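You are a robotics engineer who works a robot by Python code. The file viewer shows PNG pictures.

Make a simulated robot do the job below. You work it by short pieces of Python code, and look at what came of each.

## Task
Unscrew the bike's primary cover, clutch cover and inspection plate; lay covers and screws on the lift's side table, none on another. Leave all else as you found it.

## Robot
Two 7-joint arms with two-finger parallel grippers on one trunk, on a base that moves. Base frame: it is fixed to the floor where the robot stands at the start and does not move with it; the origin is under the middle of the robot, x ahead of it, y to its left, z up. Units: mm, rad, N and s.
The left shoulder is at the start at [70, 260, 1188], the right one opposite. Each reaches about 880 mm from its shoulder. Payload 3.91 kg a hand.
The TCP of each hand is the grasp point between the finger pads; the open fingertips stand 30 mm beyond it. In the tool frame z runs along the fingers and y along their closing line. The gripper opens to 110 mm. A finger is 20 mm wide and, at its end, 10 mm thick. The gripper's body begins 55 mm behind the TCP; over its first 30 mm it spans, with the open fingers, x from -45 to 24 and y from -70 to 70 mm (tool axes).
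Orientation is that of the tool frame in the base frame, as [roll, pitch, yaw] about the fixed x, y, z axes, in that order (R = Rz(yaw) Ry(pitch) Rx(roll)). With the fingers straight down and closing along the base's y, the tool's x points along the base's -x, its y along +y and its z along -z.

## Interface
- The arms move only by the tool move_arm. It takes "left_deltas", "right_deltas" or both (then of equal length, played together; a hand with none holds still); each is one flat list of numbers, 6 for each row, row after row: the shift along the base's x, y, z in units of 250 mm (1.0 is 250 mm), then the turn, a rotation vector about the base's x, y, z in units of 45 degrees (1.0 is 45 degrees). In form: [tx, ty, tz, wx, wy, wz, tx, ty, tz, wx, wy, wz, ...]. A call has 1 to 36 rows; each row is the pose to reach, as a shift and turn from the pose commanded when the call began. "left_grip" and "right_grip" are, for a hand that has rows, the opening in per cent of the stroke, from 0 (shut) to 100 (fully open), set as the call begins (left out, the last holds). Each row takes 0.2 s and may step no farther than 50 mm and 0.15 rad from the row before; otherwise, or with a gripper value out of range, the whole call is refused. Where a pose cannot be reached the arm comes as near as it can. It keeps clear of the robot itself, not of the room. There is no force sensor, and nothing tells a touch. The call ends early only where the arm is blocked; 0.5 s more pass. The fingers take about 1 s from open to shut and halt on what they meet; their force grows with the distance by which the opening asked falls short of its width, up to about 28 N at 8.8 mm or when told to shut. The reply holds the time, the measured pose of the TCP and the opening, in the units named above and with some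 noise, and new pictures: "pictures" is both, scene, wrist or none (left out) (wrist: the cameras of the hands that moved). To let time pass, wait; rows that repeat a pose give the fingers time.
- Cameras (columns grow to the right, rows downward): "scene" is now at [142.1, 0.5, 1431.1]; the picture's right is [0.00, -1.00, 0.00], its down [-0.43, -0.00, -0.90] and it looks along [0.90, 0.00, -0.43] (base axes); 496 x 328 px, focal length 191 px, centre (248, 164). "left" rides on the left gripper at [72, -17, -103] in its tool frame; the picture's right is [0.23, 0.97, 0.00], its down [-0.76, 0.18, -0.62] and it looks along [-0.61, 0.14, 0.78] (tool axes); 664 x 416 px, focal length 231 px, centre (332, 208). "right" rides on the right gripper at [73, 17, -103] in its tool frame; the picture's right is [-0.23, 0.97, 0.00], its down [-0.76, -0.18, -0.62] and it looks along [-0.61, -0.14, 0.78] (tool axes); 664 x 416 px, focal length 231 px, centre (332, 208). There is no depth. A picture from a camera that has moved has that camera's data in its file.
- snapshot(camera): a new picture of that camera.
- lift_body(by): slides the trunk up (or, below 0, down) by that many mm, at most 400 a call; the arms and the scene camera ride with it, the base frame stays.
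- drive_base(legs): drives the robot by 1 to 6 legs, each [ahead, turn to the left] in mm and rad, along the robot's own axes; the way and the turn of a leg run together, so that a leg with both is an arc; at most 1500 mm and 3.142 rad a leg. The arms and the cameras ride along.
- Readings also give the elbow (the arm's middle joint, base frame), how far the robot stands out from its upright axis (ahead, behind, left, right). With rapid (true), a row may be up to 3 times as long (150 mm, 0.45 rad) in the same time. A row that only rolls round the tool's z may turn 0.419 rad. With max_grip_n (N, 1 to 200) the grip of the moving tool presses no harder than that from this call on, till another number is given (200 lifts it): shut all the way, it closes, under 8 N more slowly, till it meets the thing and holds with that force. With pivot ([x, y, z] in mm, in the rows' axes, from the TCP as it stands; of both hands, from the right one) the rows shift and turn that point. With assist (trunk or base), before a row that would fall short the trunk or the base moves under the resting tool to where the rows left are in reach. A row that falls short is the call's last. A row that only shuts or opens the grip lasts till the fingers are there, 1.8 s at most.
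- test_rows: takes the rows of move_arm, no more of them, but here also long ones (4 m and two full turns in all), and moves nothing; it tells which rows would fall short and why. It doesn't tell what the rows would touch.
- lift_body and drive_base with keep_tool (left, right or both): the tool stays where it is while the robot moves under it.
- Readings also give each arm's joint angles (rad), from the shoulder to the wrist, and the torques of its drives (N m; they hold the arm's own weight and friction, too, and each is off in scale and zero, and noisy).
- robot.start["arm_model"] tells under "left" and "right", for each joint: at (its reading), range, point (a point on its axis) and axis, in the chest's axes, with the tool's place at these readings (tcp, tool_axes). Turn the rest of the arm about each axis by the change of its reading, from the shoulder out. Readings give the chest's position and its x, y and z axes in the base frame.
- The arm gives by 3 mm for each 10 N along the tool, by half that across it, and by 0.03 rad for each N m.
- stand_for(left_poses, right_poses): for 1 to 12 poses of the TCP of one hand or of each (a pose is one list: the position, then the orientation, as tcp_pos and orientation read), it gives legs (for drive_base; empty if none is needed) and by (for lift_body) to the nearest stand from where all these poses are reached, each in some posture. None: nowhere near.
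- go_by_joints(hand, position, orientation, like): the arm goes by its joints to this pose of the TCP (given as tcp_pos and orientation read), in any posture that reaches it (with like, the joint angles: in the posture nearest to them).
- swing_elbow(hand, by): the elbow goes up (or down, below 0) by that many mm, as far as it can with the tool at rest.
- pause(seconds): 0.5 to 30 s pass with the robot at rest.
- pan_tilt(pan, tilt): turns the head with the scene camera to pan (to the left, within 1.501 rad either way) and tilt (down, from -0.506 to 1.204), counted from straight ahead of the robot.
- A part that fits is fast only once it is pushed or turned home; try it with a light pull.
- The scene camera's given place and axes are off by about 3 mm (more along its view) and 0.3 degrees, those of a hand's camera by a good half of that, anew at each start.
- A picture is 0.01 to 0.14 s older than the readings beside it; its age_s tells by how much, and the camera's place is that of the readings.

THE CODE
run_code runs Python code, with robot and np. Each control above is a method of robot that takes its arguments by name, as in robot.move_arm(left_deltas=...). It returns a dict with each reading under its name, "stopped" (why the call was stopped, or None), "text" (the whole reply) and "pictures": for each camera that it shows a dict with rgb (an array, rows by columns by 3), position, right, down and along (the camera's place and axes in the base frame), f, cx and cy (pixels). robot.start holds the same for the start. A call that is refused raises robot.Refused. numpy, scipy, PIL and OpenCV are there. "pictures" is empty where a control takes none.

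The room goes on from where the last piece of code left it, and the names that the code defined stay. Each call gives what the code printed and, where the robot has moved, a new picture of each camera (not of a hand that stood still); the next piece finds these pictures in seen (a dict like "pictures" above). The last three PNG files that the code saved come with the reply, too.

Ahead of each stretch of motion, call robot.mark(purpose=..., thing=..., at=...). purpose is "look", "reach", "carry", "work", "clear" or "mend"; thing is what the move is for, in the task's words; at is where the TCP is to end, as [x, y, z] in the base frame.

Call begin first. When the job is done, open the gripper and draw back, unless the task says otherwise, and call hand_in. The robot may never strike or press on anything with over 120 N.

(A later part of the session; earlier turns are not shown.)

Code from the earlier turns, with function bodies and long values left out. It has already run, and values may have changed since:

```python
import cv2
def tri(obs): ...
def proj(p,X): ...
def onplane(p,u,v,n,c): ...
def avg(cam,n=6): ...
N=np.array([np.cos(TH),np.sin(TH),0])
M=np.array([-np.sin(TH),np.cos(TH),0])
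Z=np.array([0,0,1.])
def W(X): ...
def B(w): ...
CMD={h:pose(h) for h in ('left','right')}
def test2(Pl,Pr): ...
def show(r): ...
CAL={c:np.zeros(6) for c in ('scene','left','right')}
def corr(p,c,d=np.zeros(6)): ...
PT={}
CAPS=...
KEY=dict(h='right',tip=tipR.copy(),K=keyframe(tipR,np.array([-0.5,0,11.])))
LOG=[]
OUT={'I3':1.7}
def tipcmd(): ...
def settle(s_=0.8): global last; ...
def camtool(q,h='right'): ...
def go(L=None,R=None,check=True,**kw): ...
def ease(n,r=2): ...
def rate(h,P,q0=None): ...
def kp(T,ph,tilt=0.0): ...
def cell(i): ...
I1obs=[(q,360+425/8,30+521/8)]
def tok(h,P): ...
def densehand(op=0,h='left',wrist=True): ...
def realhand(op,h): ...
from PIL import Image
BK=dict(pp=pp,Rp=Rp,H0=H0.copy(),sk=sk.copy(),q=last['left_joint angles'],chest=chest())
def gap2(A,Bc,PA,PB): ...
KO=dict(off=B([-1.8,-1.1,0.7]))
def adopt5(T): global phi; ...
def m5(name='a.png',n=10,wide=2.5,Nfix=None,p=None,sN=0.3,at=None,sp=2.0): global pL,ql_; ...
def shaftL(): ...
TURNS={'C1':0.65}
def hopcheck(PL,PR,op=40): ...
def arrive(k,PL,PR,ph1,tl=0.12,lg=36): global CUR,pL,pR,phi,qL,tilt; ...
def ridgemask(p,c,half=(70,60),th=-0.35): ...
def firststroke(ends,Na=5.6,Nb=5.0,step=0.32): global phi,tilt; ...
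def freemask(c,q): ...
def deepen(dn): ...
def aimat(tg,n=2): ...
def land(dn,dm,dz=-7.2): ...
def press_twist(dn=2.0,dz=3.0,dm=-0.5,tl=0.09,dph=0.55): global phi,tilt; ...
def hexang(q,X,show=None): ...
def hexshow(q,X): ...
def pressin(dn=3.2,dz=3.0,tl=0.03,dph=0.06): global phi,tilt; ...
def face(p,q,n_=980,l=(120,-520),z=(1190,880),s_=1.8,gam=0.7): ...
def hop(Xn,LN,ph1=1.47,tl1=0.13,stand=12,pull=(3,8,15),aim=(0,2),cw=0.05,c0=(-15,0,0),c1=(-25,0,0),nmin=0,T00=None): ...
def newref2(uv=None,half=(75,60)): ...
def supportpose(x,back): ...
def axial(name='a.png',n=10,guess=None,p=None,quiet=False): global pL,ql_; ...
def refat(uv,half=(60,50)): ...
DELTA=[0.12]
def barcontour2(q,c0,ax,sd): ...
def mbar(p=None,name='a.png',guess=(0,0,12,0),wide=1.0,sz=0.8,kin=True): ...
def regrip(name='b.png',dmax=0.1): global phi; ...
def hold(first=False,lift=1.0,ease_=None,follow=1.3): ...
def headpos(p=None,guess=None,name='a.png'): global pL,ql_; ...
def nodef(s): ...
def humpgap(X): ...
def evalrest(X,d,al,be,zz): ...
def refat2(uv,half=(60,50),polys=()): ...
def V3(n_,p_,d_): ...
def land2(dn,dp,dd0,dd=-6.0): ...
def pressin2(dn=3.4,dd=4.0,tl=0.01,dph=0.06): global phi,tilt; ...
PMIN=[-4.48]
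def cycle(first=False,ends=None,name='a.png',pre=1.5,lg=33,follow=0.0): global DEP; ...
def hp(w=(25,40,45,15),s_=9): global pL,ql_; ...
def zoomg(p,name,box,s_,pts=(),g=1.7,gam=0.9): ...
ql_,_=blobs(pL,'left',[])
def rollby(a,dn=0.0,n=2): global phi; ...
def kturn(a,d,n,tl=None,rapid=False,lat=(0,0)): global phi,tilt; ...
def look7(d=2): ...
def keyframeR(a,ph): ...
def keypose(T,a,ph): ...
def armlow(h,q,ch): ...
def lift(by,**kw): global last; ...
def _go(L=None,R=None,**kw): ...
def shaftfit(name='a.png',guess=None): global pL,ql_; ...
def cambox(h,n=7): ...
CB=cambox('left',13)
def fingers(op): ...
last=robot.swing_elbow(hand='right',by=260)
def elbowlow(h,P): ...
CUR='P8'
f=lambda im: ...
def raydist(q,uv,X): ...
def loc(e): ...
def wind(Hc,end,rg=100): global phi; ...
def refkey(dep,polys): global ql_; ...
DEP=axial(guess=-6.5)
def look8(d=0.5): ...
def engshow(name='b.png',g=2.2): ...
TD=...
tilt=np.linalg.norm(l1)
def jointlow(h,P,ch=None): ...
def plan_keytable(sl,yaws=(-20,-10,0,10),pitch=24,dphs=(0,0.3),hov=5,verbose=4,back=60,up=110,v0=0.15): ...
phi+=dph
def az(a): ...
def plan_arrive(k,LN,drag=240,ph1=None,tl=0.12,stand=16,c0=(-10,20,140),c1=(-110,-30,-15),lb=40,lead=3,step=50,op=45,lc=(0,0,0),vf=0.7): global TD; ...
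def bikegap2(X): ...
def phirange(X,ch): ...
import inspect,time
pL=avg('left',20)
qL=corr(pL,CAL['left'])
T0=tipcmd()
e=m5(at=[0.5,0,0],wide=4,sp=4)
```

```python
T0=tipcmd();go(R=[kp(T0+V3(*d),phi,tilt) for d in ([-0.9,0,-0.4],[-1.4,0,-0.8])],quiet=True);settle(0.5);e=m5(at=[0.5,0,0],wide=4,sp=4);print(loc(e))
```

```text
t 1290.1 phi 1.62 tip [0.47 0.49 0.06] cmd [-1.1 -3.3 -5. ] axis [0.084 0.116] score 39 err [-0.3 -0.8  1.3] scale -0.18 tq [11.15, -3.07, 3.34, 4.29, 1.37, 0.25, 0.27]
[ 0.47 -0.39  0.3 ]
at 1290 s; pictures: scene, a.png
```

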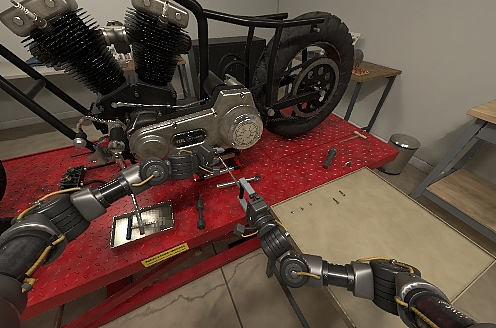

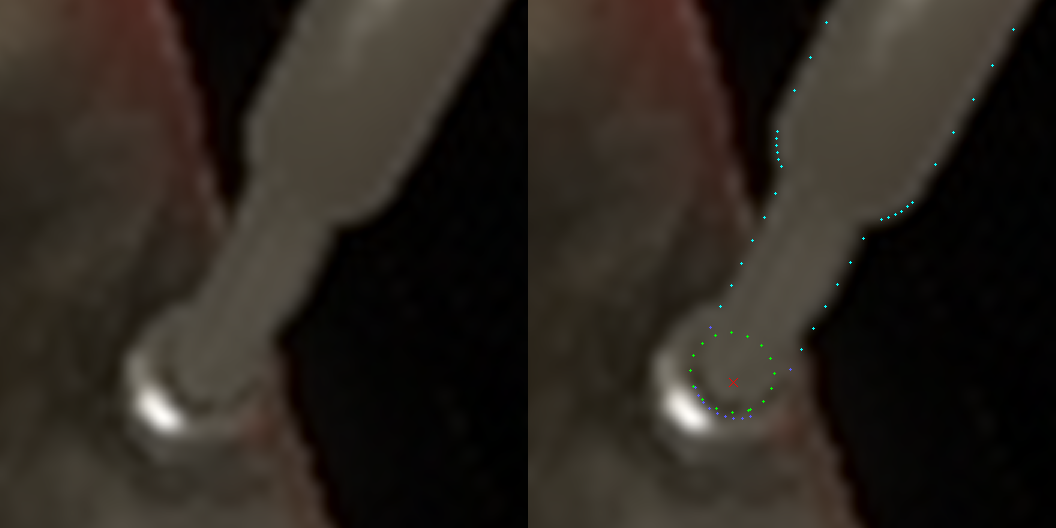

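```python
T0=tipcmd();P=[kp(T0+V3(dn,0,dd),phi-0.03*dd/5.6,t) for dn,dd,t in ((1.2,0.5,0.11),(2.0,1.0,0.09),(2.7,1.9,0.065),(3.5,3.1,0.04),(4.5,4.6,0.015),(5.4,5.6,0.0))]
print(gap2(CB,fingers(90),[CMD['left']],P))
go(R=P,quiet=True);tilt=0.0;phi-=0.03;settle(0.5);e=m5(at=[4,0.3,0],wide=3,sp=3,sN=0.5);print(loc(e));x=shaftL();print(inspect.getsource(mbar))
```

```text
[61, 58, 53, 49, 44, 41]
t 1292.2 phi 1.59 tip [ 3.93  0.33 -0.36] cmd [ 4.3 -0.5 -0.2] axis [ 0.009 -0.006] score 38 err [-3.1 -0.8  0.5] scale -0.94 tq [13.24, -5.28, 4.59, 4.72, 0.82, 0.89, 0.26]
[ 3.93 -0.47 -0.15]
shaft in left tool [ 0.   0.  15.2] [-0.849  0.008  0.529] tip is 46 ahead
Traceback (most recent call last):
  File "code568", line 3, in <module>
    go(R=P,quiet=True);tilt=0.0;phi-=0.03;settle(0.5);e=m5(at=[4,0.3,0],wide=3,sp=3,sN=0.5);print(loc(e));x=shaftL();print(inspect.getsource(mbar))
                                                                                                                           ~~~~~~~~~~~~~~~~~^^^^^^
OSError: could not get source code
at 1292 s; pictures: scene, right, a.png
```

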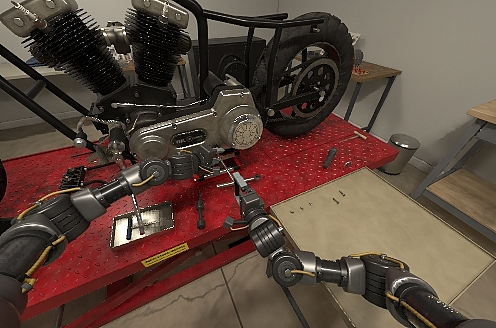

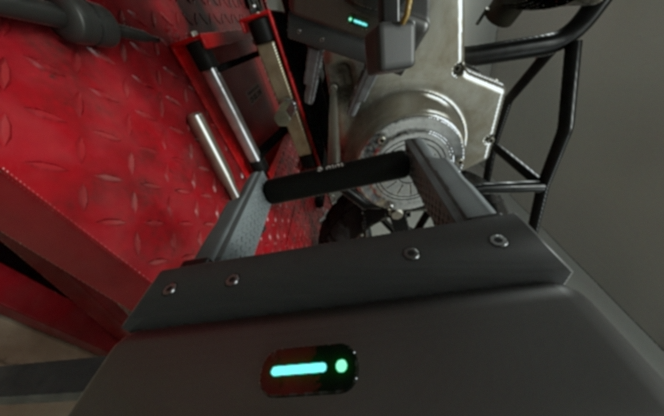

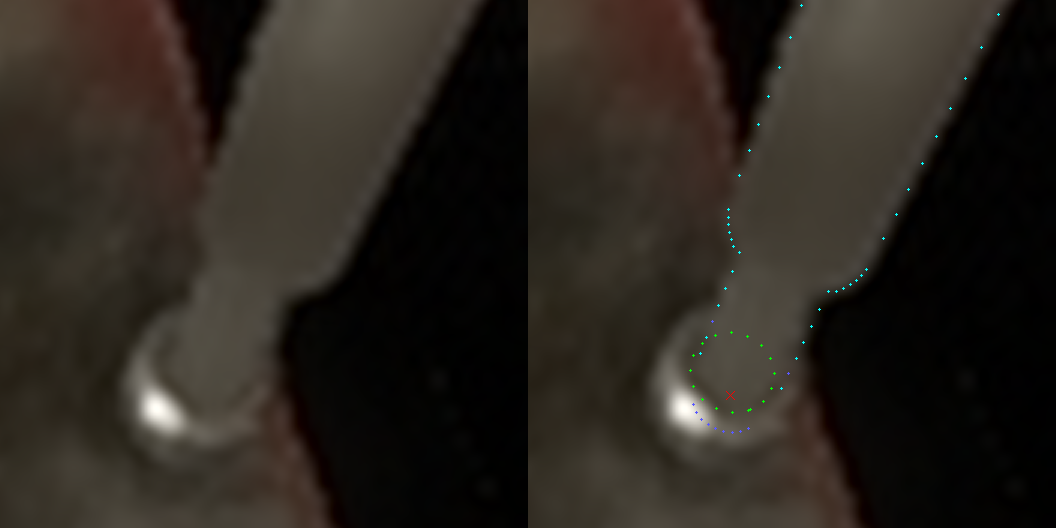

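```python
def stroke1(dL=75,zz=18,cmdN=6.3,ends=None,off=None,lg=33):
    global phi,DEP,pL,qL
    X=PT[CUR];L_=LOG[-1];pt,Rt=camtool(ql_,'left');o=Rt.T@(L_['T']-pt);d=Rt.T@L_['a'];x=o-d*o[0]/d[0];ahead=o[0]/d[0]
    pl0,Rl=CMD['left'];pn=pl0+x[1]*Rl[:,1]+(x[2]-zz)*Rl[:,2];pn=pn+((pl0-pn)@N-(dL-ahead)+(x[2]-zz)*(Rl[:,2]@N)*0)*N
    HL=realhand(40,'left');print('left moves',W(pn-pl0).round(1),'gap',bikegap2(W(pn+HL@Rl.T)).min().round())
    T0=tipcmd();p0=phi
    for end in ends or (PMIN[0],PMIN[0]+0.05,PMIN[0]+0.12,PMIN[0]+0.2):
        P=[kp(T0+(X+cmdN*N-T0)*min(1,4*t)-1.0*t*N,p0+(end-p0)*t,0) for t in ease(int(np.ceil((p0-end)/0.34))+2,2)]
        if tok('right',P): break
    else: raise RuntimeError('reach')
    PL=[(pl0+(pn-pl0)*t,Rl) for t in ease(4,1)];g=gap2(CB,fingers(90),PL,P);print(end,rate('right',P),g,jointlow('right',P))
    assert min(g)>5
    go(R=P,L=PL,lg=lg,rapid=True,quiet=True);phi=end;TURNS[CUR]=(p0-end)/2/np.pi;settle(0.5);show(last)
    c_,t_=mbar(None,'b.png',guess=(0,-1,19,0),wide=0.6)
    pL=avg('left',14);qL=corr(pL,CAL['left']);u=proj(qL,X);print(u);Image.fromarray(cv2.resize(np.asarray(pL['rgb']).astype(np.uint8),None,fx=2,fy=2)).save('c.png')
    zoomg(pL,'a.png',(int(u[0])-20,int(u[1])-35,int(u[0])+30,int(u[1])+12),16,pts=[u],g=1.5)
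adopt5(tipcmd()+2.5*N);DEP=4.0
stroke1(dL=72)
```

```text
tip in tool [  0.2   0.8 255.1]
left moves [-26.1   2.1   1.1] gap 30.0
-3.25 {'n': 17, 'err': np.float64(0.0), 'marg': np.float64(0.0), 'travel': np.float64(4.6), 'maxstep': np.float64(0.31), 'q': array([ 1.21,  0.06, -2.34,  1.71,  1.47, -0.94, -2.51])} [35, 23, 13, 9, 9, 22, 34, 46, 44, 31, 21, 13, 10, 10, 12, 20, 24] [905. 880.]
t=1297.4 stopped=None
 left W=[ 907.1 -217.8  932.2] err=[-1.   1.4  0.4] rot=[0.005 0.001 0.002] grip=36.6 q=[ 0.97  0.63 -1.14  1.68 -0.33 -0.64  2.57]
 right W=[ 733.5 -233.8  928.2] err=[-1.8 -1.9  0.7] rot=[-0.007  0.004  0.008] grip=89.7 q=[ 1.03  0.18 -2.03  1.76  1.25 -0.79 -2.65]
 bar [-0.3 -1.1 20.6] turn -0.012 score 42;[318.789 213.603]
at 1297 s; pictures: scene, right, left, b.png, c.png, a.png
```

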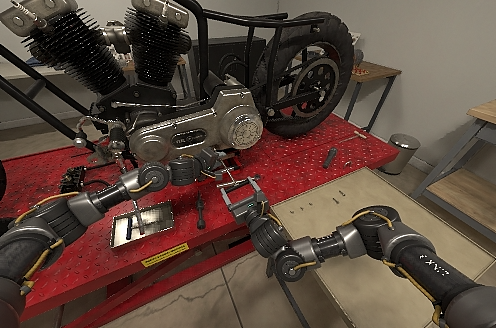

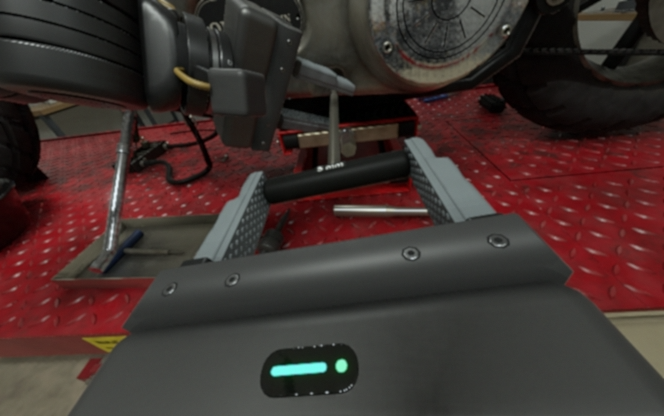

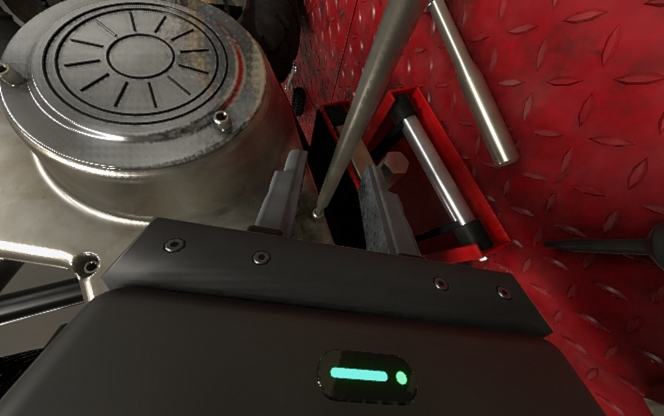

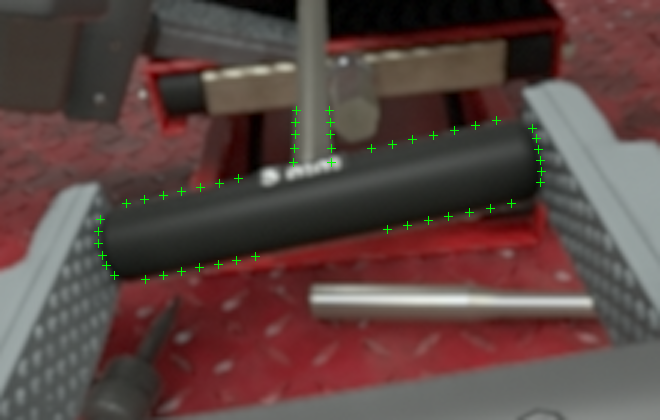

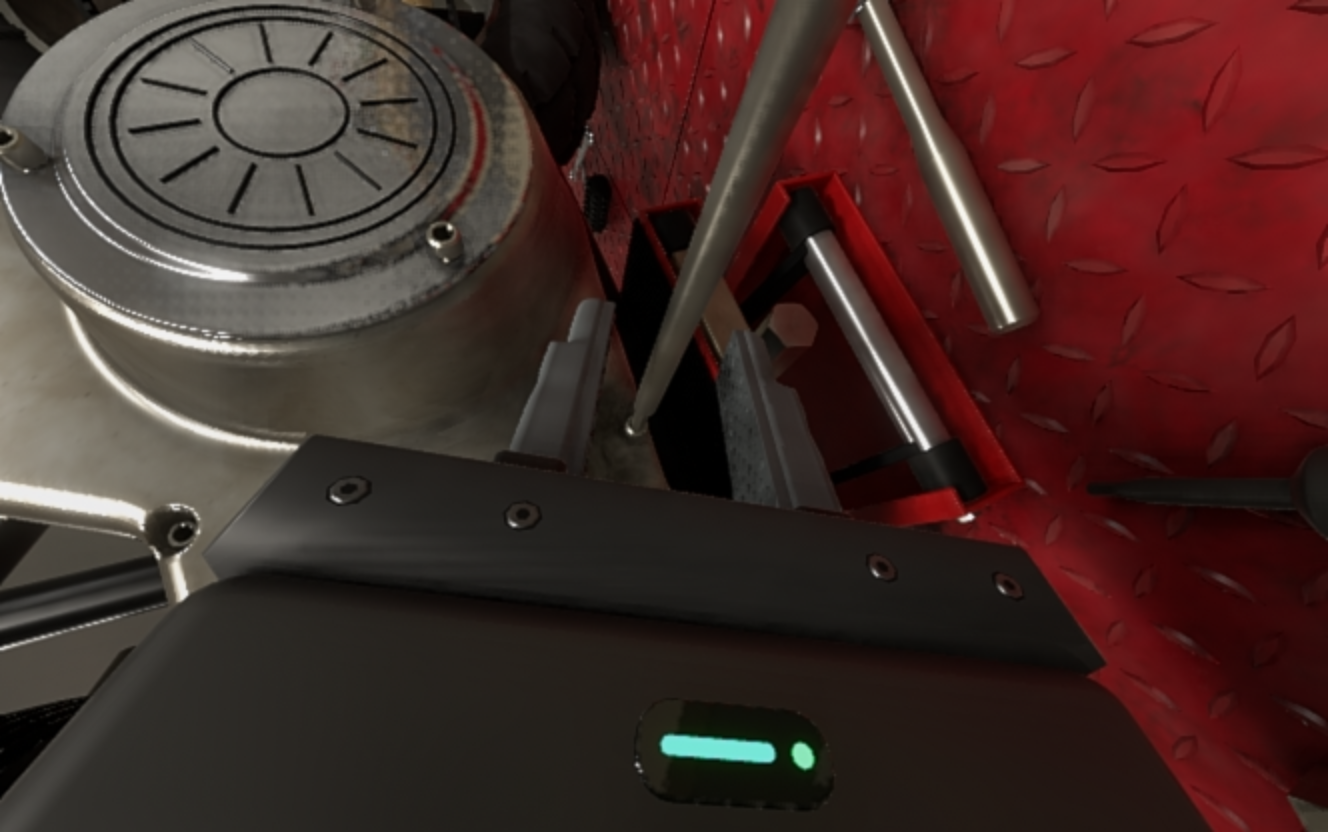

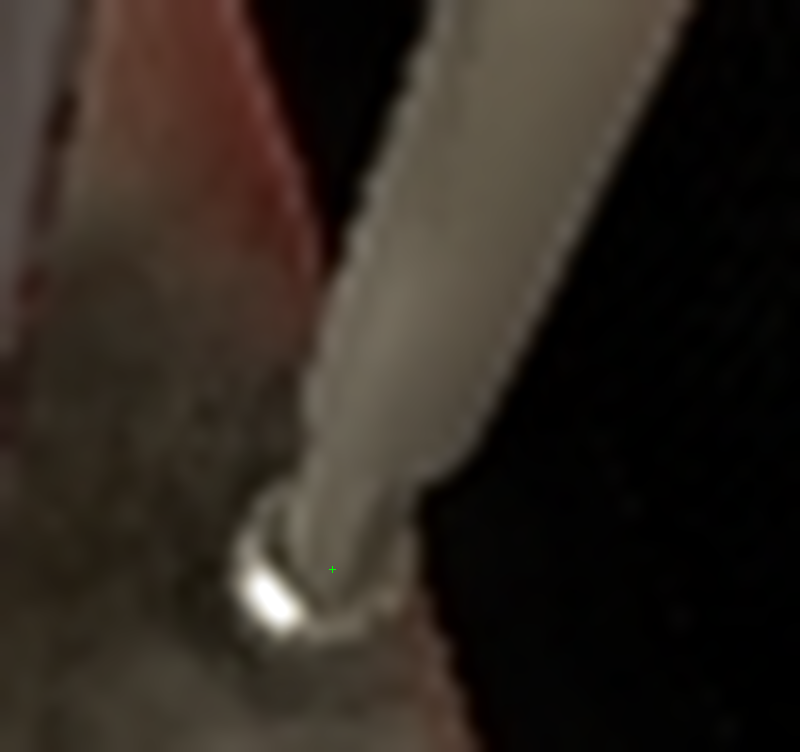

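```python
refkey(3.0,[[(322,224),(331,220),(337,243),(326,243)],[(294,118),(304,116),(311,150),(308,150)],[(30,150),(45,150),(70,190),(150,212),(145,226),(60,205)],[(70,250),(100,250),(100,280),(70,280)],[(304,205),(311,205),(313,225),(320,226),(320,240),(300,238)]])
DEP=axial(guess=3.0,p=pL);DELTA[0]=-0.02
DEP=3.0;cycle(True);cycle(pre=1.3)
```

```text
key [ 3.  -0.6 -0. ] 31
ref shift [-0.2 -0.6]
mask 3150
t 1297.4 turns 0.77 tip [4.58 0.03 2.72] score 42 cmdN 5.3 errR [-1.8 -1.9  0.7] grips 36.6 89.7
shaft in left tool [ 0.  -0.1 17.6] [-0.847  0.01   0.532] tip is 73 ahead
 bar [-4.6 -4.6 20. ] turn -0.008 score 38; sag [ 2.8 -4.1] bar [ 0.9 -1.2 18.2] turn -0.006 score 41;grip 89.3 tip in tool [  3.7   3.3 252.6] [  3.2   4.7 252.7]
t 1309.9 turns 1.77 tip [ 3.   -0.14  1.57] score 42 cmdN 3.9 errR [-2.7 -0.7  1. ] grips 36.5 89.3
phi -3.25 [ 0.96  0.21 -1.91  1.78  1.13 -0.74 -2.67]
 bar [-3.7 -2.1 18.6] turn 0.006 score 38; sag [ 0.3 -4.7] bar [ 1.8 -1.7 17.2] turn -0.019 score 40;grip 89.5 tip in tool [  4.6   0.8 252.6] [  4.3   2.5 253.3]
t 1322.5 turns 2.77 tip [ 1.67 -0.2   0.47] score 43 cmdN 3.7 errR [-1.7 -1.3  1. ] grips 36.5 89.5
phi -3.25 [ 0.95  0.21 -1.9   1.77  1.14 -0.74 -2.69]
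at 1322 s; pictures: scene, b.png, a.png
```

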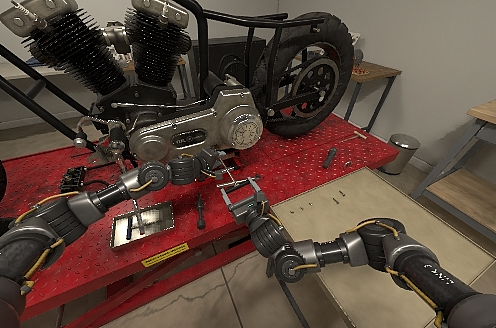

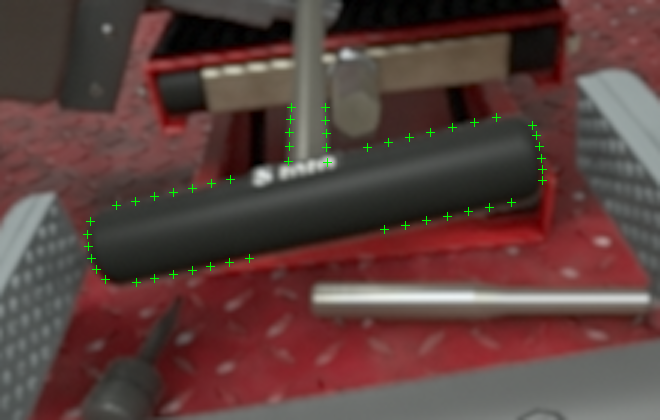

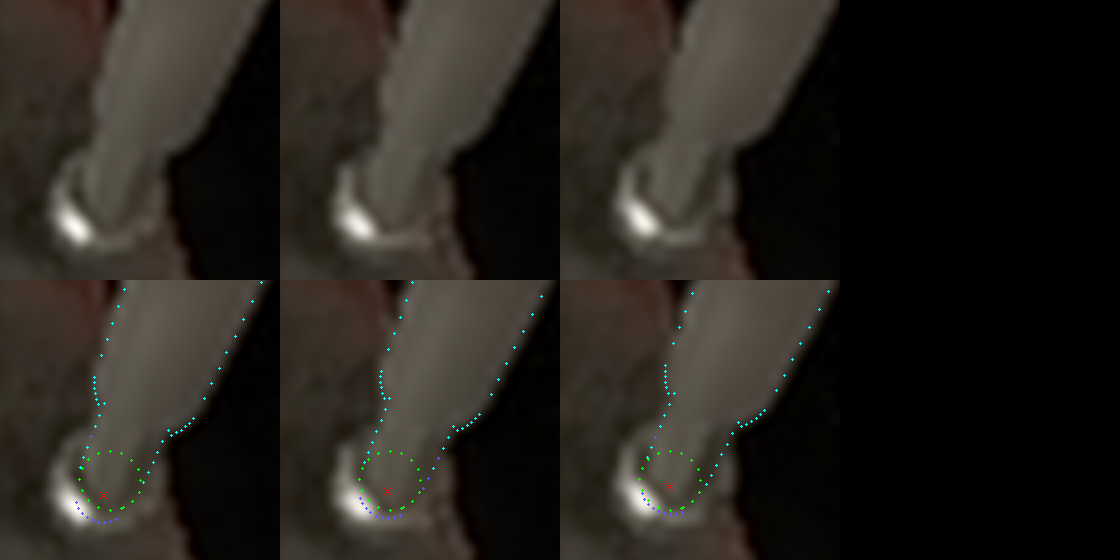

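```python
for i in range(3):
    d0=DEP;cycle(pre=1.3)
    assert 88<last['right_gripper_width']<91 and -2.4<DEP-d0<-0.3,(DEP,d0)
```

```text
bar [ 0.8 -1.9 16.3] turn -0.013 score 40; sag [ 0.5 -1.1] bar [ 0.7 -2.  17.8] turn -0.003 score 39;grip 89.1 tip in tool [  1.1   0.6 252.6] [  1.5   1.3 253.1]
t 1335.9 turns 3.77 tip [ 0.81 -0.59  1.35] score 43 cmdN 2.4 errR [-3.  -1.6  1.1] grips 36.7 89.1
phi -3.25 [ 0.93  0.22 -1.87  1.78  1.13 -0.71 -2.7 ]
 bar [ 0.2 -0.9 17.1] turn -0.004 score 38; sag [-0.5 -0.4] bar [ 0.7 -0.8 16.4] turn -0.007 score 37;grip 89.3 tip in tool [  0.5  -0.4 252.6] [ -1.5   1.2 253.6]
t 1350.5 turns 4.77 tip [-0.39 -0.48 -0.09] score 41 cmdN 1.5 errR [-4.1 -0.2  0.4] grips 36.6 89.3
phi -3.25 [ 0.93  0.21 -1.88  1.77  1.14 -0.7  -2.71]
 bar [-1.4 -1.3 19.1] turn -0.005 score 35; sag [-0.3 -2.1] bar [-0.5 -0.8 18.1] turn -0.003 score 34;grip 89.4 tip in tool [  2.1  -0.  252.6] [ -0.    1.9 253.5]
t 1363.1 turns 5.77 tip [-1.2  -0.71 -0.64] score 40 cmdN 0.3 errR [-2.5 -1.7  0.4] grips 36.7 89.4
phi -3.25 [ 0.92  0.21 -1.86  1.79  1.14 -0.72 -2.74]
at 1363 s; pictures: scene, right, b.png, a.png
```

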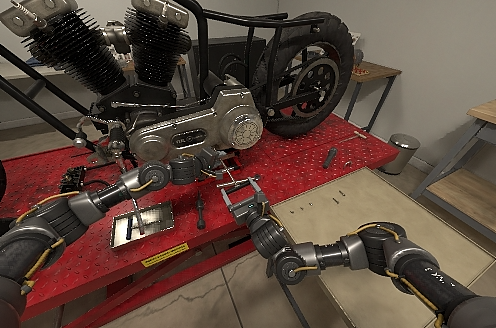

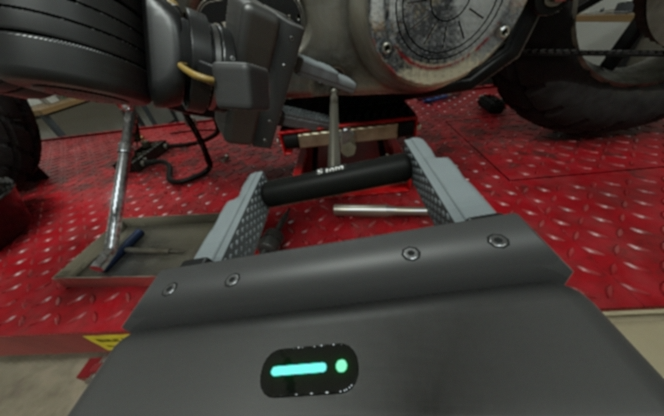

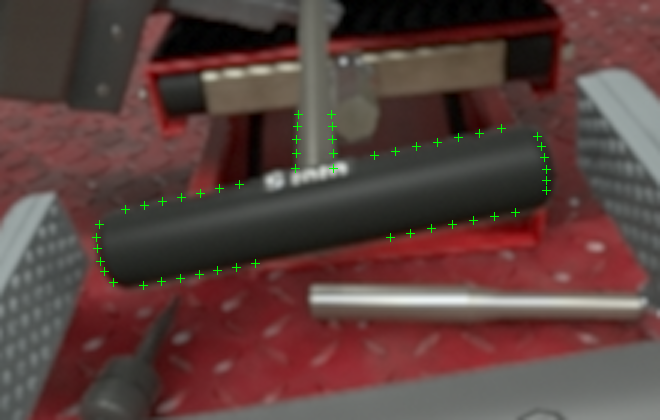

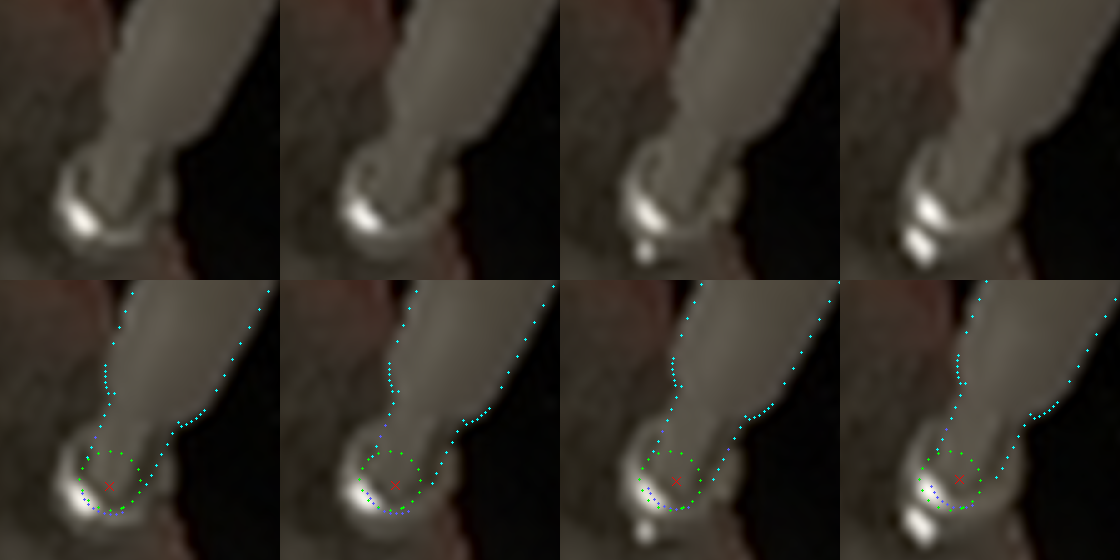

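```python
print(type(I1obs),len(I1obs))
for o in I1obs:
    print(type(o), [type(v) for v in o] if isinstance(o,(list,tuple)) else list(o)[:10])
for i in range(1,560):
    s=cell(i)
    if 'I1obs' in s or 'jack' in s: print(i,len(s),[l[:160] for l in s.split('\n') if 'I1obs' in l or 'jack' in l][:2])
print(BK.keys(),CAPS)
```

```text
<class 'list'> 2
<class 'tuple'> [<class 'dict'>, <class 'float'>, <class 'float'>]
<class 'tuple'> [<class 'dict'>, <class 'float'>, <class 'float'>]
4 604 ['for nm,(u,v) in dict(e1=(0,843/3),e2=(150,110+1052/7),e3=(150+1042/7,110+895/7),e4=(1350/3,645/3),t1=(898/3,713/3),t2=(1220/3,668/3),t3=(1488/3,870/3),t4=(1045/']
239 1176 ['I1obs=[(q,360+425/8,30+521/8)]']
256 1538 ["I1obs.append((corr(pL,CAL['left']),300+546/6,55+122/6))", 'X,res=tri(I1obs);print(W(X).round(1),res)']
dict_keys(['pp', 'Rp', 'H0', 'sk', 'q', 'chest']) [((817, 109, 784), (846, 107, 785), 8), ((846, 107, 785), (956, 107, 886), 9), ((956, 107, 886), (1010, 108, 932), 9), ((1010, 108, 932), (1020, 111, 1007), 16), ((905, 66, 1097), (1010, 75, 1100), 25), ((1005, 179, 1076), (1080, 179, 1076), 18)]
at 1363 s; pictures: none, as the robot has not moved
```

```python
ims=[]
for q,u,v in I1obs:
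    print(W(q['position']).round(),u,v)
    ims.append(zoomg(q,None,(int(u)-110,max(0,int(v)-70),int(u)+110,max(0,int(v)-70)+150),5,pts=[(u,v-3)],g=1.6))
Image.fromarray(np.vstack(ims)).save('a.png')
pL=avg('left',20);pR=avg('right',20);qL=corr(pL,CAL['left']);qR=corr(pR,CAL['right']);print(W(qL['position']).round(),W(qR['position']).round())
zoomg(pL,'b.png',(300,70,530,280),5,g=1.6);zoomg(pR,'c.png',(260,85,440,225),7,g=1.8)
```

```text
[656. 147. 995.] 413.125 95.125
[ 730.  164. 1021.] 391.0 75.33333333333333
[ 793. -188.  976.] [ 629. -241. 1004.]
at 1363 s; pictures: a.png, b.png, c.png
```

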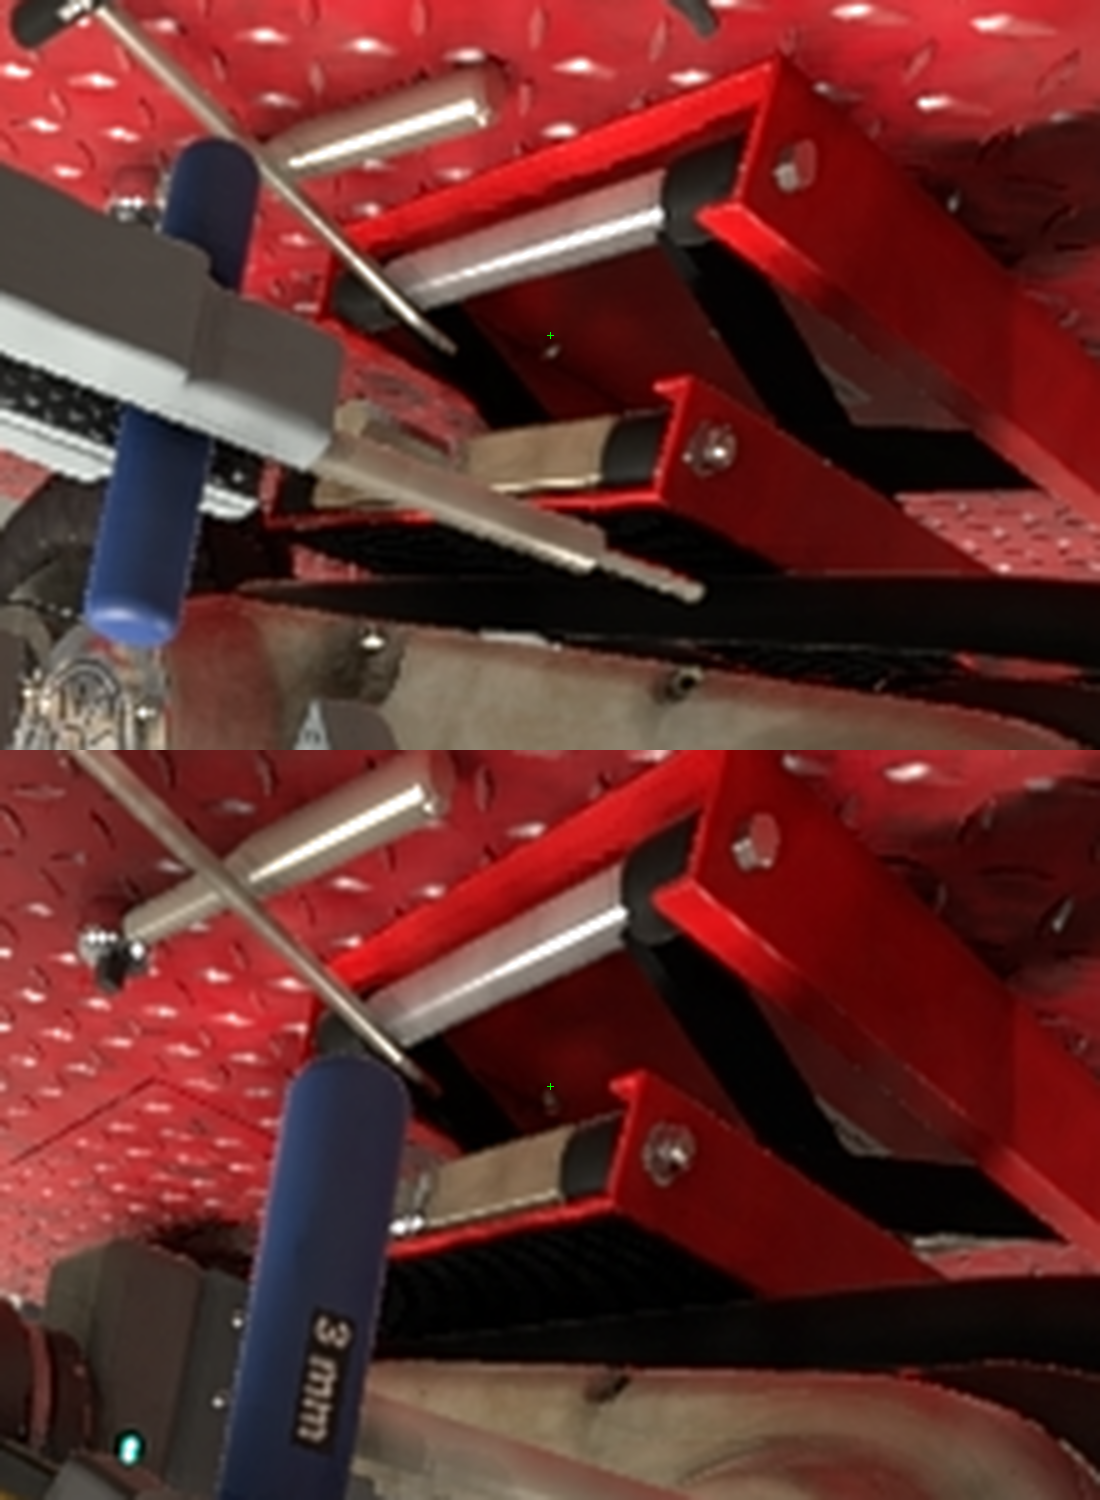

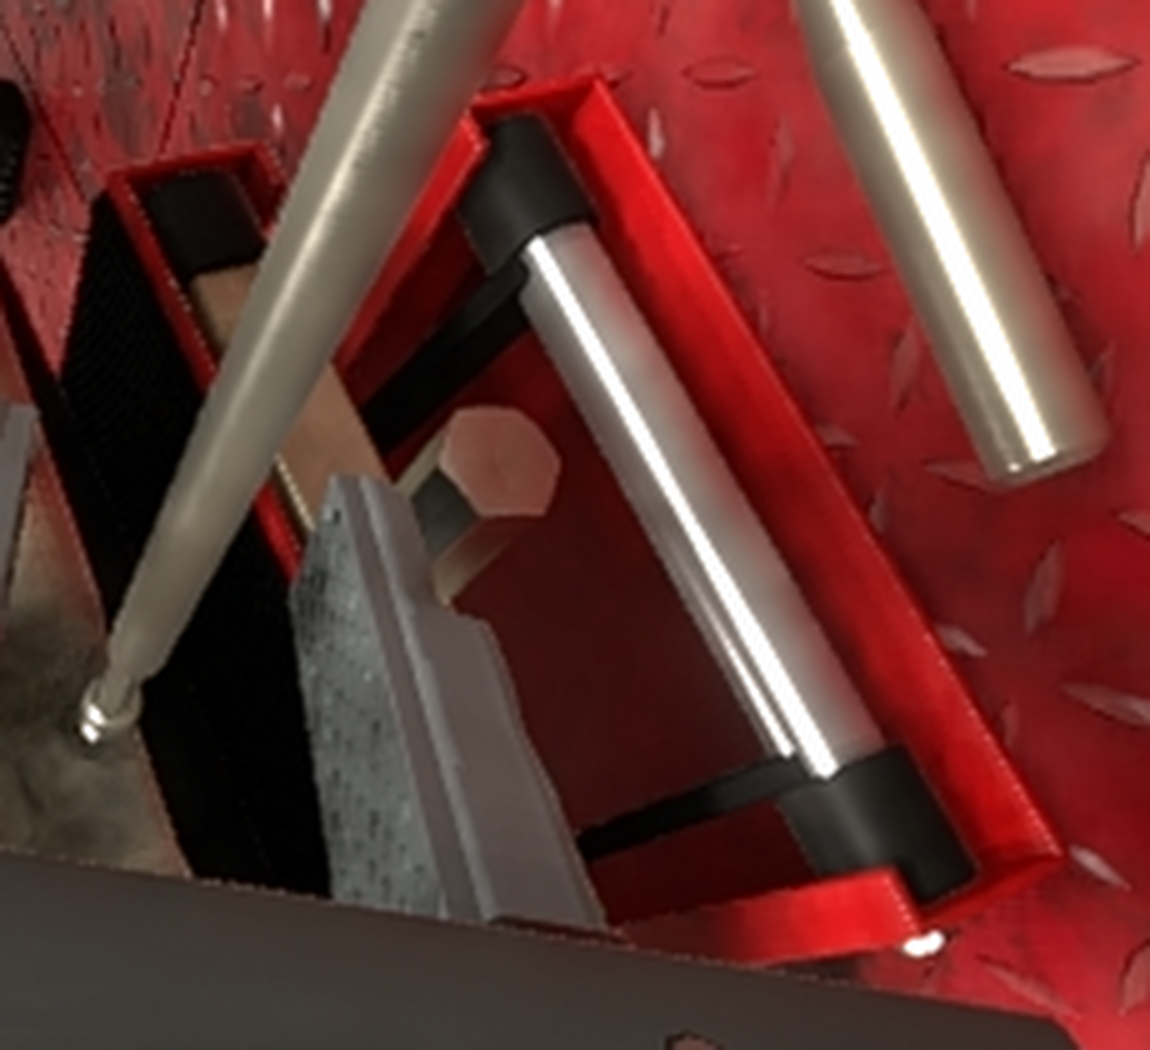

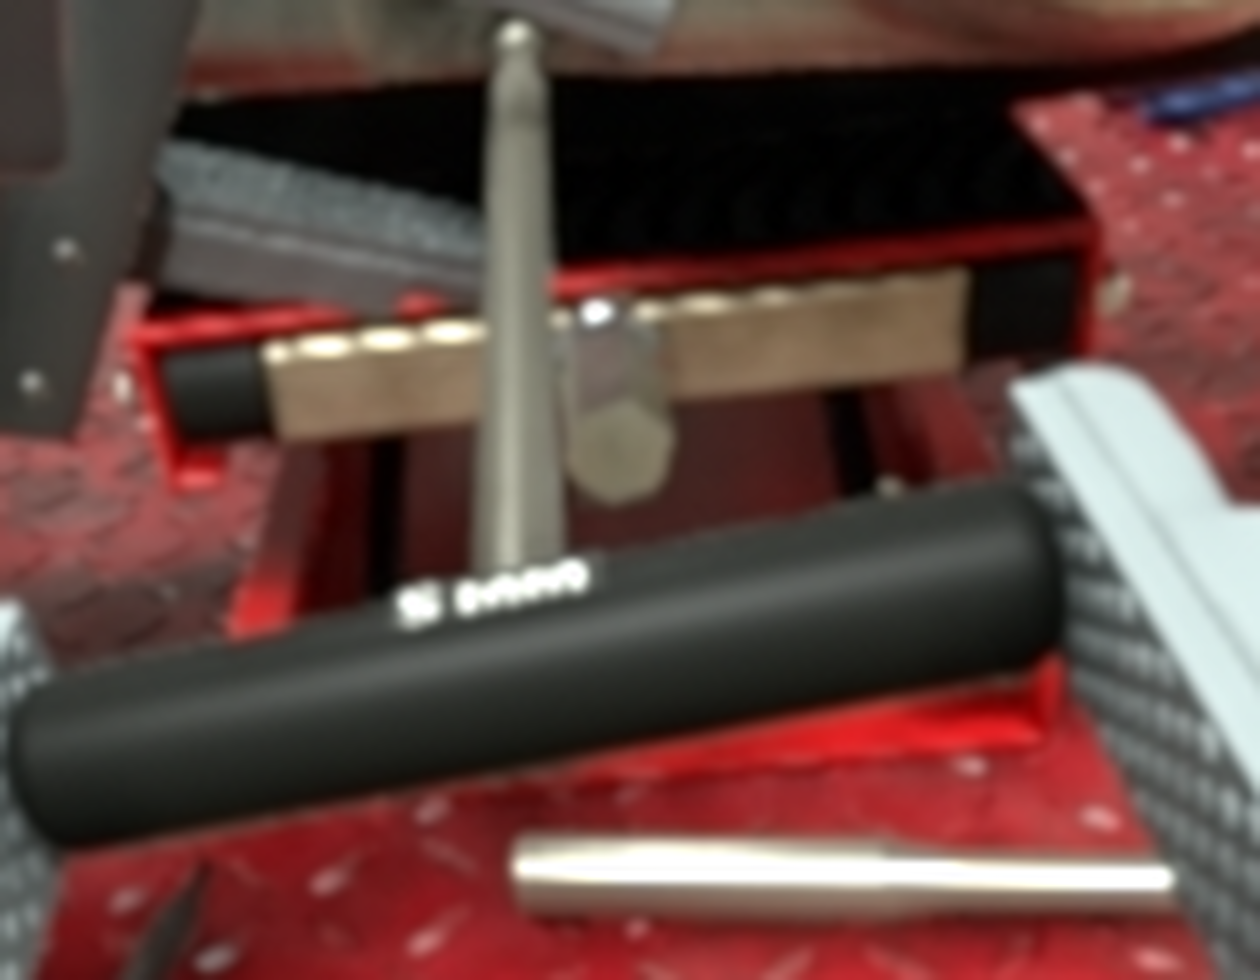

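```python
qA,uA,vA=I1obs[0];qB,uB,vB=I1obs[1]
A=lambda x,y:(qA,303+x/5,25+y/5);Bq=lambda x,y:(qB,281+x/5,5+(y-750)/5);Lq=lambda x,y:(qL,300+x/5,70+y/5);Rq=lambda x,y:(qR,260+x/7,85+y/7)
J={}
for nm,obs in dict(I1=[A(551,351),Bq(551,1101),Rq(890,487)],
  baseL_low=[A(779,60),Bq(725,750),Lq(1058,853)],
  baseR_low=[Lq(598,78),Rq(1058,738)],
  baseL_top=[A(746,205),Bq(694,882),Lq(925,935),Rq(232,632)],
  baseL_flange=[A(698,211),Bq(655,897),Lq(893,873)],
  baseR_top=[A(318,315),Lq(471,103)],
  baseR_flange=[Lq(487,148),A(330,322)],
  topL_up=[A(661,500),Bq(613,1197),Rq(130,328)],
  topR_up=[A(266,522),Lq(108,175),Rq(1100,215)],
  topL_low=[A(688,377),Bq(640,1072),Rq(175,490)],
  hex=[Lq(502,462),Rq(620,452),A(345,420)],
  rollL=[A(662,203),Bq(625,893),Lq(850,765)],
  rollR=[A(400,292),Lq(556,232)],
  ).items():
    X,res=tri(obs);J[nm]=W(X);print(nm,W(X).round(1),[r.tolist() for r in res])
for z in (722,726,730,735): print(z,W(onplane(*Rq(890,487),Z,z)).round(1),W(onplane(*A(551,351),Z,z)).round(1),W(onplane(*Bq(551,1101),Z,z)).round(1))
```

```text
I1 [1156.1 -340.6  731.4] [[-0.6, -0.3], [0.5, 0.7], [-0.2, 0.3]]
baseL_low [1013.5 -133.1  725.9] [[-0.9, 1.6], [0.3, -3.8], [-2.6, 0.9]]
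baseR_low [1017.2 -365.1  717.8] [[-0.6, -0.1], [-0.2, 0.3]]
baseL_top [1015.1 -131.8  771.8] [[-0.9, 1.4], [-0.1, 1.5], [-5.0, 0.8], [-0.8, 4.3]]
baseL_flange [1011.2 -145.6  769.8] [[0.4, 0.1], [-0.5, -0.8], [-1.0, 0.3]]
baseR_top [1014.7 -362.7  762.7] [[-0.1, -0.1], [-0.2, 0.2]]
baseR_flange [1008.9 -343.8  771.4] [[-0.4, 0.5], [-0.2, -0.3]]
topL_up [1012.8 -130.3  868.6] [[0.0, -0.7], [-0.1, 0.8], [-0.1, 0.1]]
topR_up [1010.4 -359.3  869.1] [[-0.1, 0.5], [0.5, 0.4], [0.2, 0.5]]
topL_low [1011.3 -131.6  827.8] [[0.1, -0.2], [-0.1, -0.6], [-0.0, -0.6]]
hex [ 957.9 -245.2  848.8] [[0.8, -0.4], [0.1, 0.3], [0.1, 0.6]]
rollL [1019.3 -169.3  756.9] [[0.4, -0.2], [-0.5, -0.1], [-0.5, 0.2]]
rollR [1028.9 -325.3  750.3] [[-1.0, -1.5], [-2.2, 2.6]]
722 [1176.  -344.7  722. ] [1176.4 -357.8  722. ] [1166.6 -355.6  722. ]
726 [1168.2 -343.3  726. ] [1168.7 -350.4  726. ] [1160.7 -348.7  726. ]
730 [1160.5 -341.8  730. ] [1161.1 -343.   730. ] [1154.9 -341.7  730. ]
735 [1150.7 -339.9  735. ] [1151.6 -333.7  735. ] [1147.6 -333.   735. ]
at 1363 s; pictures: none, as the robot has not moved
```

```python
OUT['P1']=5.77 if isinstance(OUT,dict) else None
print(OUT,{k:W(v).round(1).tolist() for k,v in PT.items()},DELTA)
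# P5 as the left camera sees it from here
u=proj(qL,B([985,-247.3,1088]));u1=proj(qL,PT['P1']);print(u,u1,proj(ql_,PT['P1']));zoomg(pL,'a.png',(int(u[0])-25,int(u[1])-20,int(u[0])+25,int(u[1])+20),18,pts=[u],g=1.2)
PT['P5']=B([985,-247.3,1088]);TD=M.copy()
def checkhop(PL,PR,op=45):
    HL=realhand(op,'left');KR=np.array([KEY['ctr']+(KEY['tip']-KEY['ctr'])*t for t in np.linspace(0,1,100)]);t2=test2(PL,PR)[:200];print(t2);print('R',rate('right',PR),jointlow('right',PR));print('L',rate('left',PL),jointlow('left',PL))
    gl=[round(min(bikegap2(W(p+HL@R.T)).min(),99)) for p,R in PL];gt=[round(min(bikegap2(W(p+KR@R.T)).min(),99)) for p,R in PR];gs=gap2(densehand(op,'left'),KR,PL,PR);gh=gap2(CB,fingers(90),PL,PR)
    print('left-bike',gl);print('key-bike',gt);print('left-key',gs,'hands',gh);return 'every row' in t2
PL,PR=hop(PT['P5'],(50,58,30,15,0),ph1=2.64,tl1=0.12,stand=19,pull=(2,6,13),aim=(1.5,0),c0=(-10,30,50),c1=(-12,30,-40),cw=0.04);checkhop(PL,PR)
```

```text
{'I3': 4.6617778131465855, 'I2': np.float64(5.578171255769537), 'I4': 5.342734362565654, 'I1': np.float64(4.299801050453605), 'C1': 1.7, 'C2': 0.9, 'C3': 0.9, 'P1': 5.77} {'C1': [921.3, -292.5, 976.1], 'C2': [921.6, -408.9, 975.6], 'FL': [969.5, 218.7, 746.7], 'FR': [958.5, 2.8, 746.6], 'I2': [971.2, -140.5, 993.5], 'I3': [971.4, -81.6, 1012.4], 'I4': [971.4, -140.4, 1031.3], 'NL': [832.7, 225.3, 746.7], 'NR': [822.2, 8.8, 746.7], 'cc': [920.3, -349.8, 1008.8], 'foot': [818.0, 108.1, 781.5], 'klabel': [897.8, 168.9, 744.0], 'ktip': [892.4, 49.9, 729.3], 'lab1': [762.8, 143.1, 704.7], 'lab2': [761.3, -17.0, 708.1], 'tablec': [752.3, -379.5, 727.1], 'trayfloor': [987.5, 217.0, 700.4], 'C3': [921.0, -349.6, 1075.9], 'I1': [972.3, -199.6, 1012.3], 'P1': [985.1, -231.6, 926.5], 'P2': [984.6, -79.7, 937.0], 'P3': [985.1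, 52.6, 1004.2], 'P4': [984.4, -101.7, 1078.2], 'P5': [981.3, -247.3, 1088.0], 'P6': [984.5, -357.5, 1141.0], 'blacktip': [1062.0, -311.6, 770.6], 'kbfar': [764.8, -49.1, 889.6], 'kbtip': [878.2, -7.1, 936.4], 'kb8tip': [881.1, -8.4, 934.5], 'dot': [980.0, -140.5, 1012.1], 'plate': [976.4, -142.5, 1012.1], 'P7': [985.5, -425.4, 1055.8], 'P8': [984.0, -398.1, 935.2], 'air': [894.0, -405.4, 936.5]} [np.float64(-0.0030836620214447484)]
[ 97.299 268.613] [321.197 213.481] [320.996 211.94 ]
right hand would fall short: row 20 (row 20: the arm would meet the robot's body; short by 2.0 mm and 0.07 rad; another posture of the arm reaches the last pose; with assist the robot looks for a plac
R {'n': 20, 'err': np.float64(0.0), 'marg': np.float64(0.0), 'travel': np.float64(7.1), 'maxstep': np.float64(0.58), 'q': array([ 0.36, -0.22, -0.23,  2.16, -0.58, -0.96,  3.  ])} [856. 883.]
L {'n': 20, 'err': np.float64(0.0), 'marg': np.float64(0.07), 'travel': np.float64(0.8), 'maxstep': np.float64(0.04), 'q': array([ 1.3 ,  0.58, -1.01,  1.66, -0.83, -0.63,  2.93])} [1020.  992.]
left-bike [26, 26, 26, 26, 26, 25, 25, 24, 24, 23, 23, 23, 24, 25, 27, 28, 29, 28, 26, 25]
key-bike [-7, -3, 4, 5, 6, 8, 10, 11, 13, 14, 15, 15, 16, 16, 16, 15, 14, 13, 11, 10]
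left-key [22, 22, 22, 22, 22, 22, 22, 22, 23, 23, 23, 23, 23, 23, 23, 23, 23, 23, 23, 23] hands [29, 30, 35, 28, 24, 26, 32, 42, 55, 68, 59, 50, 46, 49, 52, 59, 70, 81, 79, 74]
at 1363 s; pictures: scene, a.png
```

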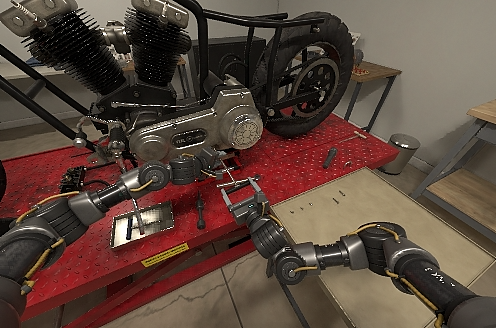

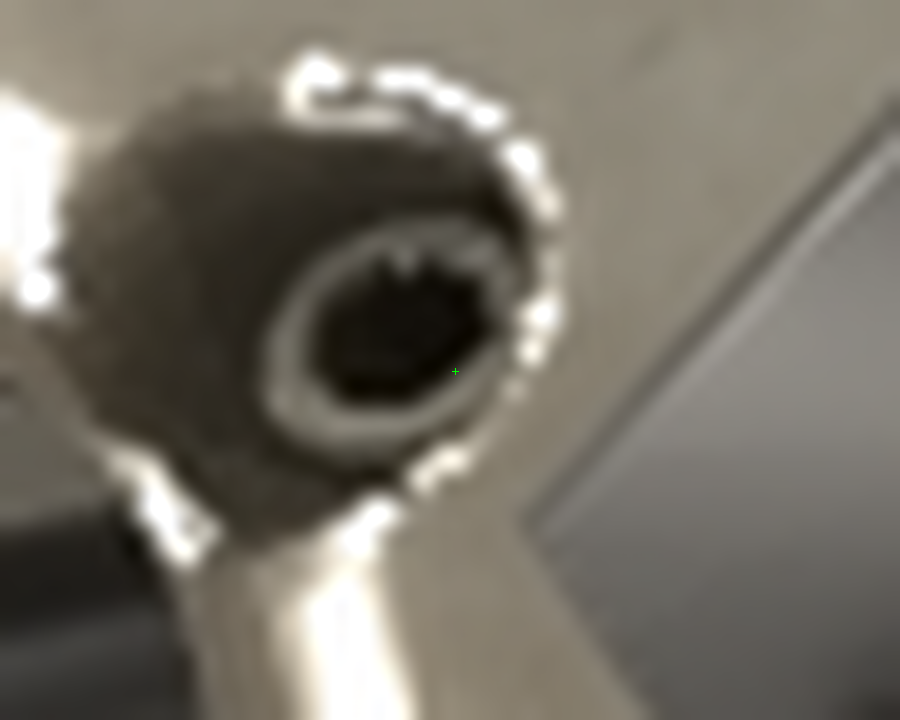

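```python
PT['P5']=B([983.5,-247.3,1088.5]);TD=az(60)
PL,PR=hop(PT['P5'],(50,58,30,15,0),ph1=1.595,tl1=0.12,stand=18,pull=(2,6,14),aim=W(1.5*TD)[1:],c0=(-14,30,50),c1=(-14,30,-40),cw=0.04)
ok=checkhop(PL,PR);assert ok
arrive('P5',PL,PR,1.595,tl=0.12,lg=40)
Image.fromarray(cv2.resize(np.asarray(pL['rgb']).astype(np.uint8),None,fx=2,fy=2)).save('c.png')
```

```text
every row is in reach
R {'n': 17, 'err': np.float64(0.0), 'marg': np.float64(0.25), 'travel': np.float64(4.8), 'maxstep': np.float64(0.4), 'q': array([ 0.66,  0.26, -1.15,  2.11,  0.61, -0.77,  1.87])} [900. 883.]
L {'n': 17, 'err': np.float64(0.0), 'marg': np.float64(0.07), 'travel': np.float64(0.8), 'maxstep': np.float64(0.05), 'q': array([ 1.3 ,  0.58, -1.02,  1.67, -0.83, -0.63,  2.94])} [1020.  992.]
left-bike [26, 26, 26, 26, 26, 26, 25, 25, 24, 24, 24, 26, 27, 29, 31, 27, 26]
key-bike [-7, -3, 5, 6, 9, 12, 14, 16, 17, 18, 18, 18, 18, 16, 15, 12, 10]
left-key [22, 22, 22, 22, 22, 22, 22, 22, 22, 22, 22, 23, 23, 23, 23, 23, 23] hands [29, 30, 36, 29, 26, 28, 35, 46, 59, 74, 68, 60, 54, 56, 59, 65, 69]
t=1367.5 stopped=None
 left W=[ 925.6 -233.8 1094.2] err=[ 0.   2.5 -0.7] rot=[ 0.002 -0.001  0.008] grip=43.5 q=[ 1.23  0.55 -0.88  1.67 -0.9  -0.68  2.89]
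 right W=[ 713.2 -262.3 1064.9] err=[-1.4 -1.2  0.9] rot=[-0.007  0.005  0.   ] grip=89.4 q=[ 0.67  0.27 -1.16  2.12  0.61 -0.78  1.87]
predicted [321.7 205.3]
at 1368 s; pictures: scene, right, left, a.png, c.png
```

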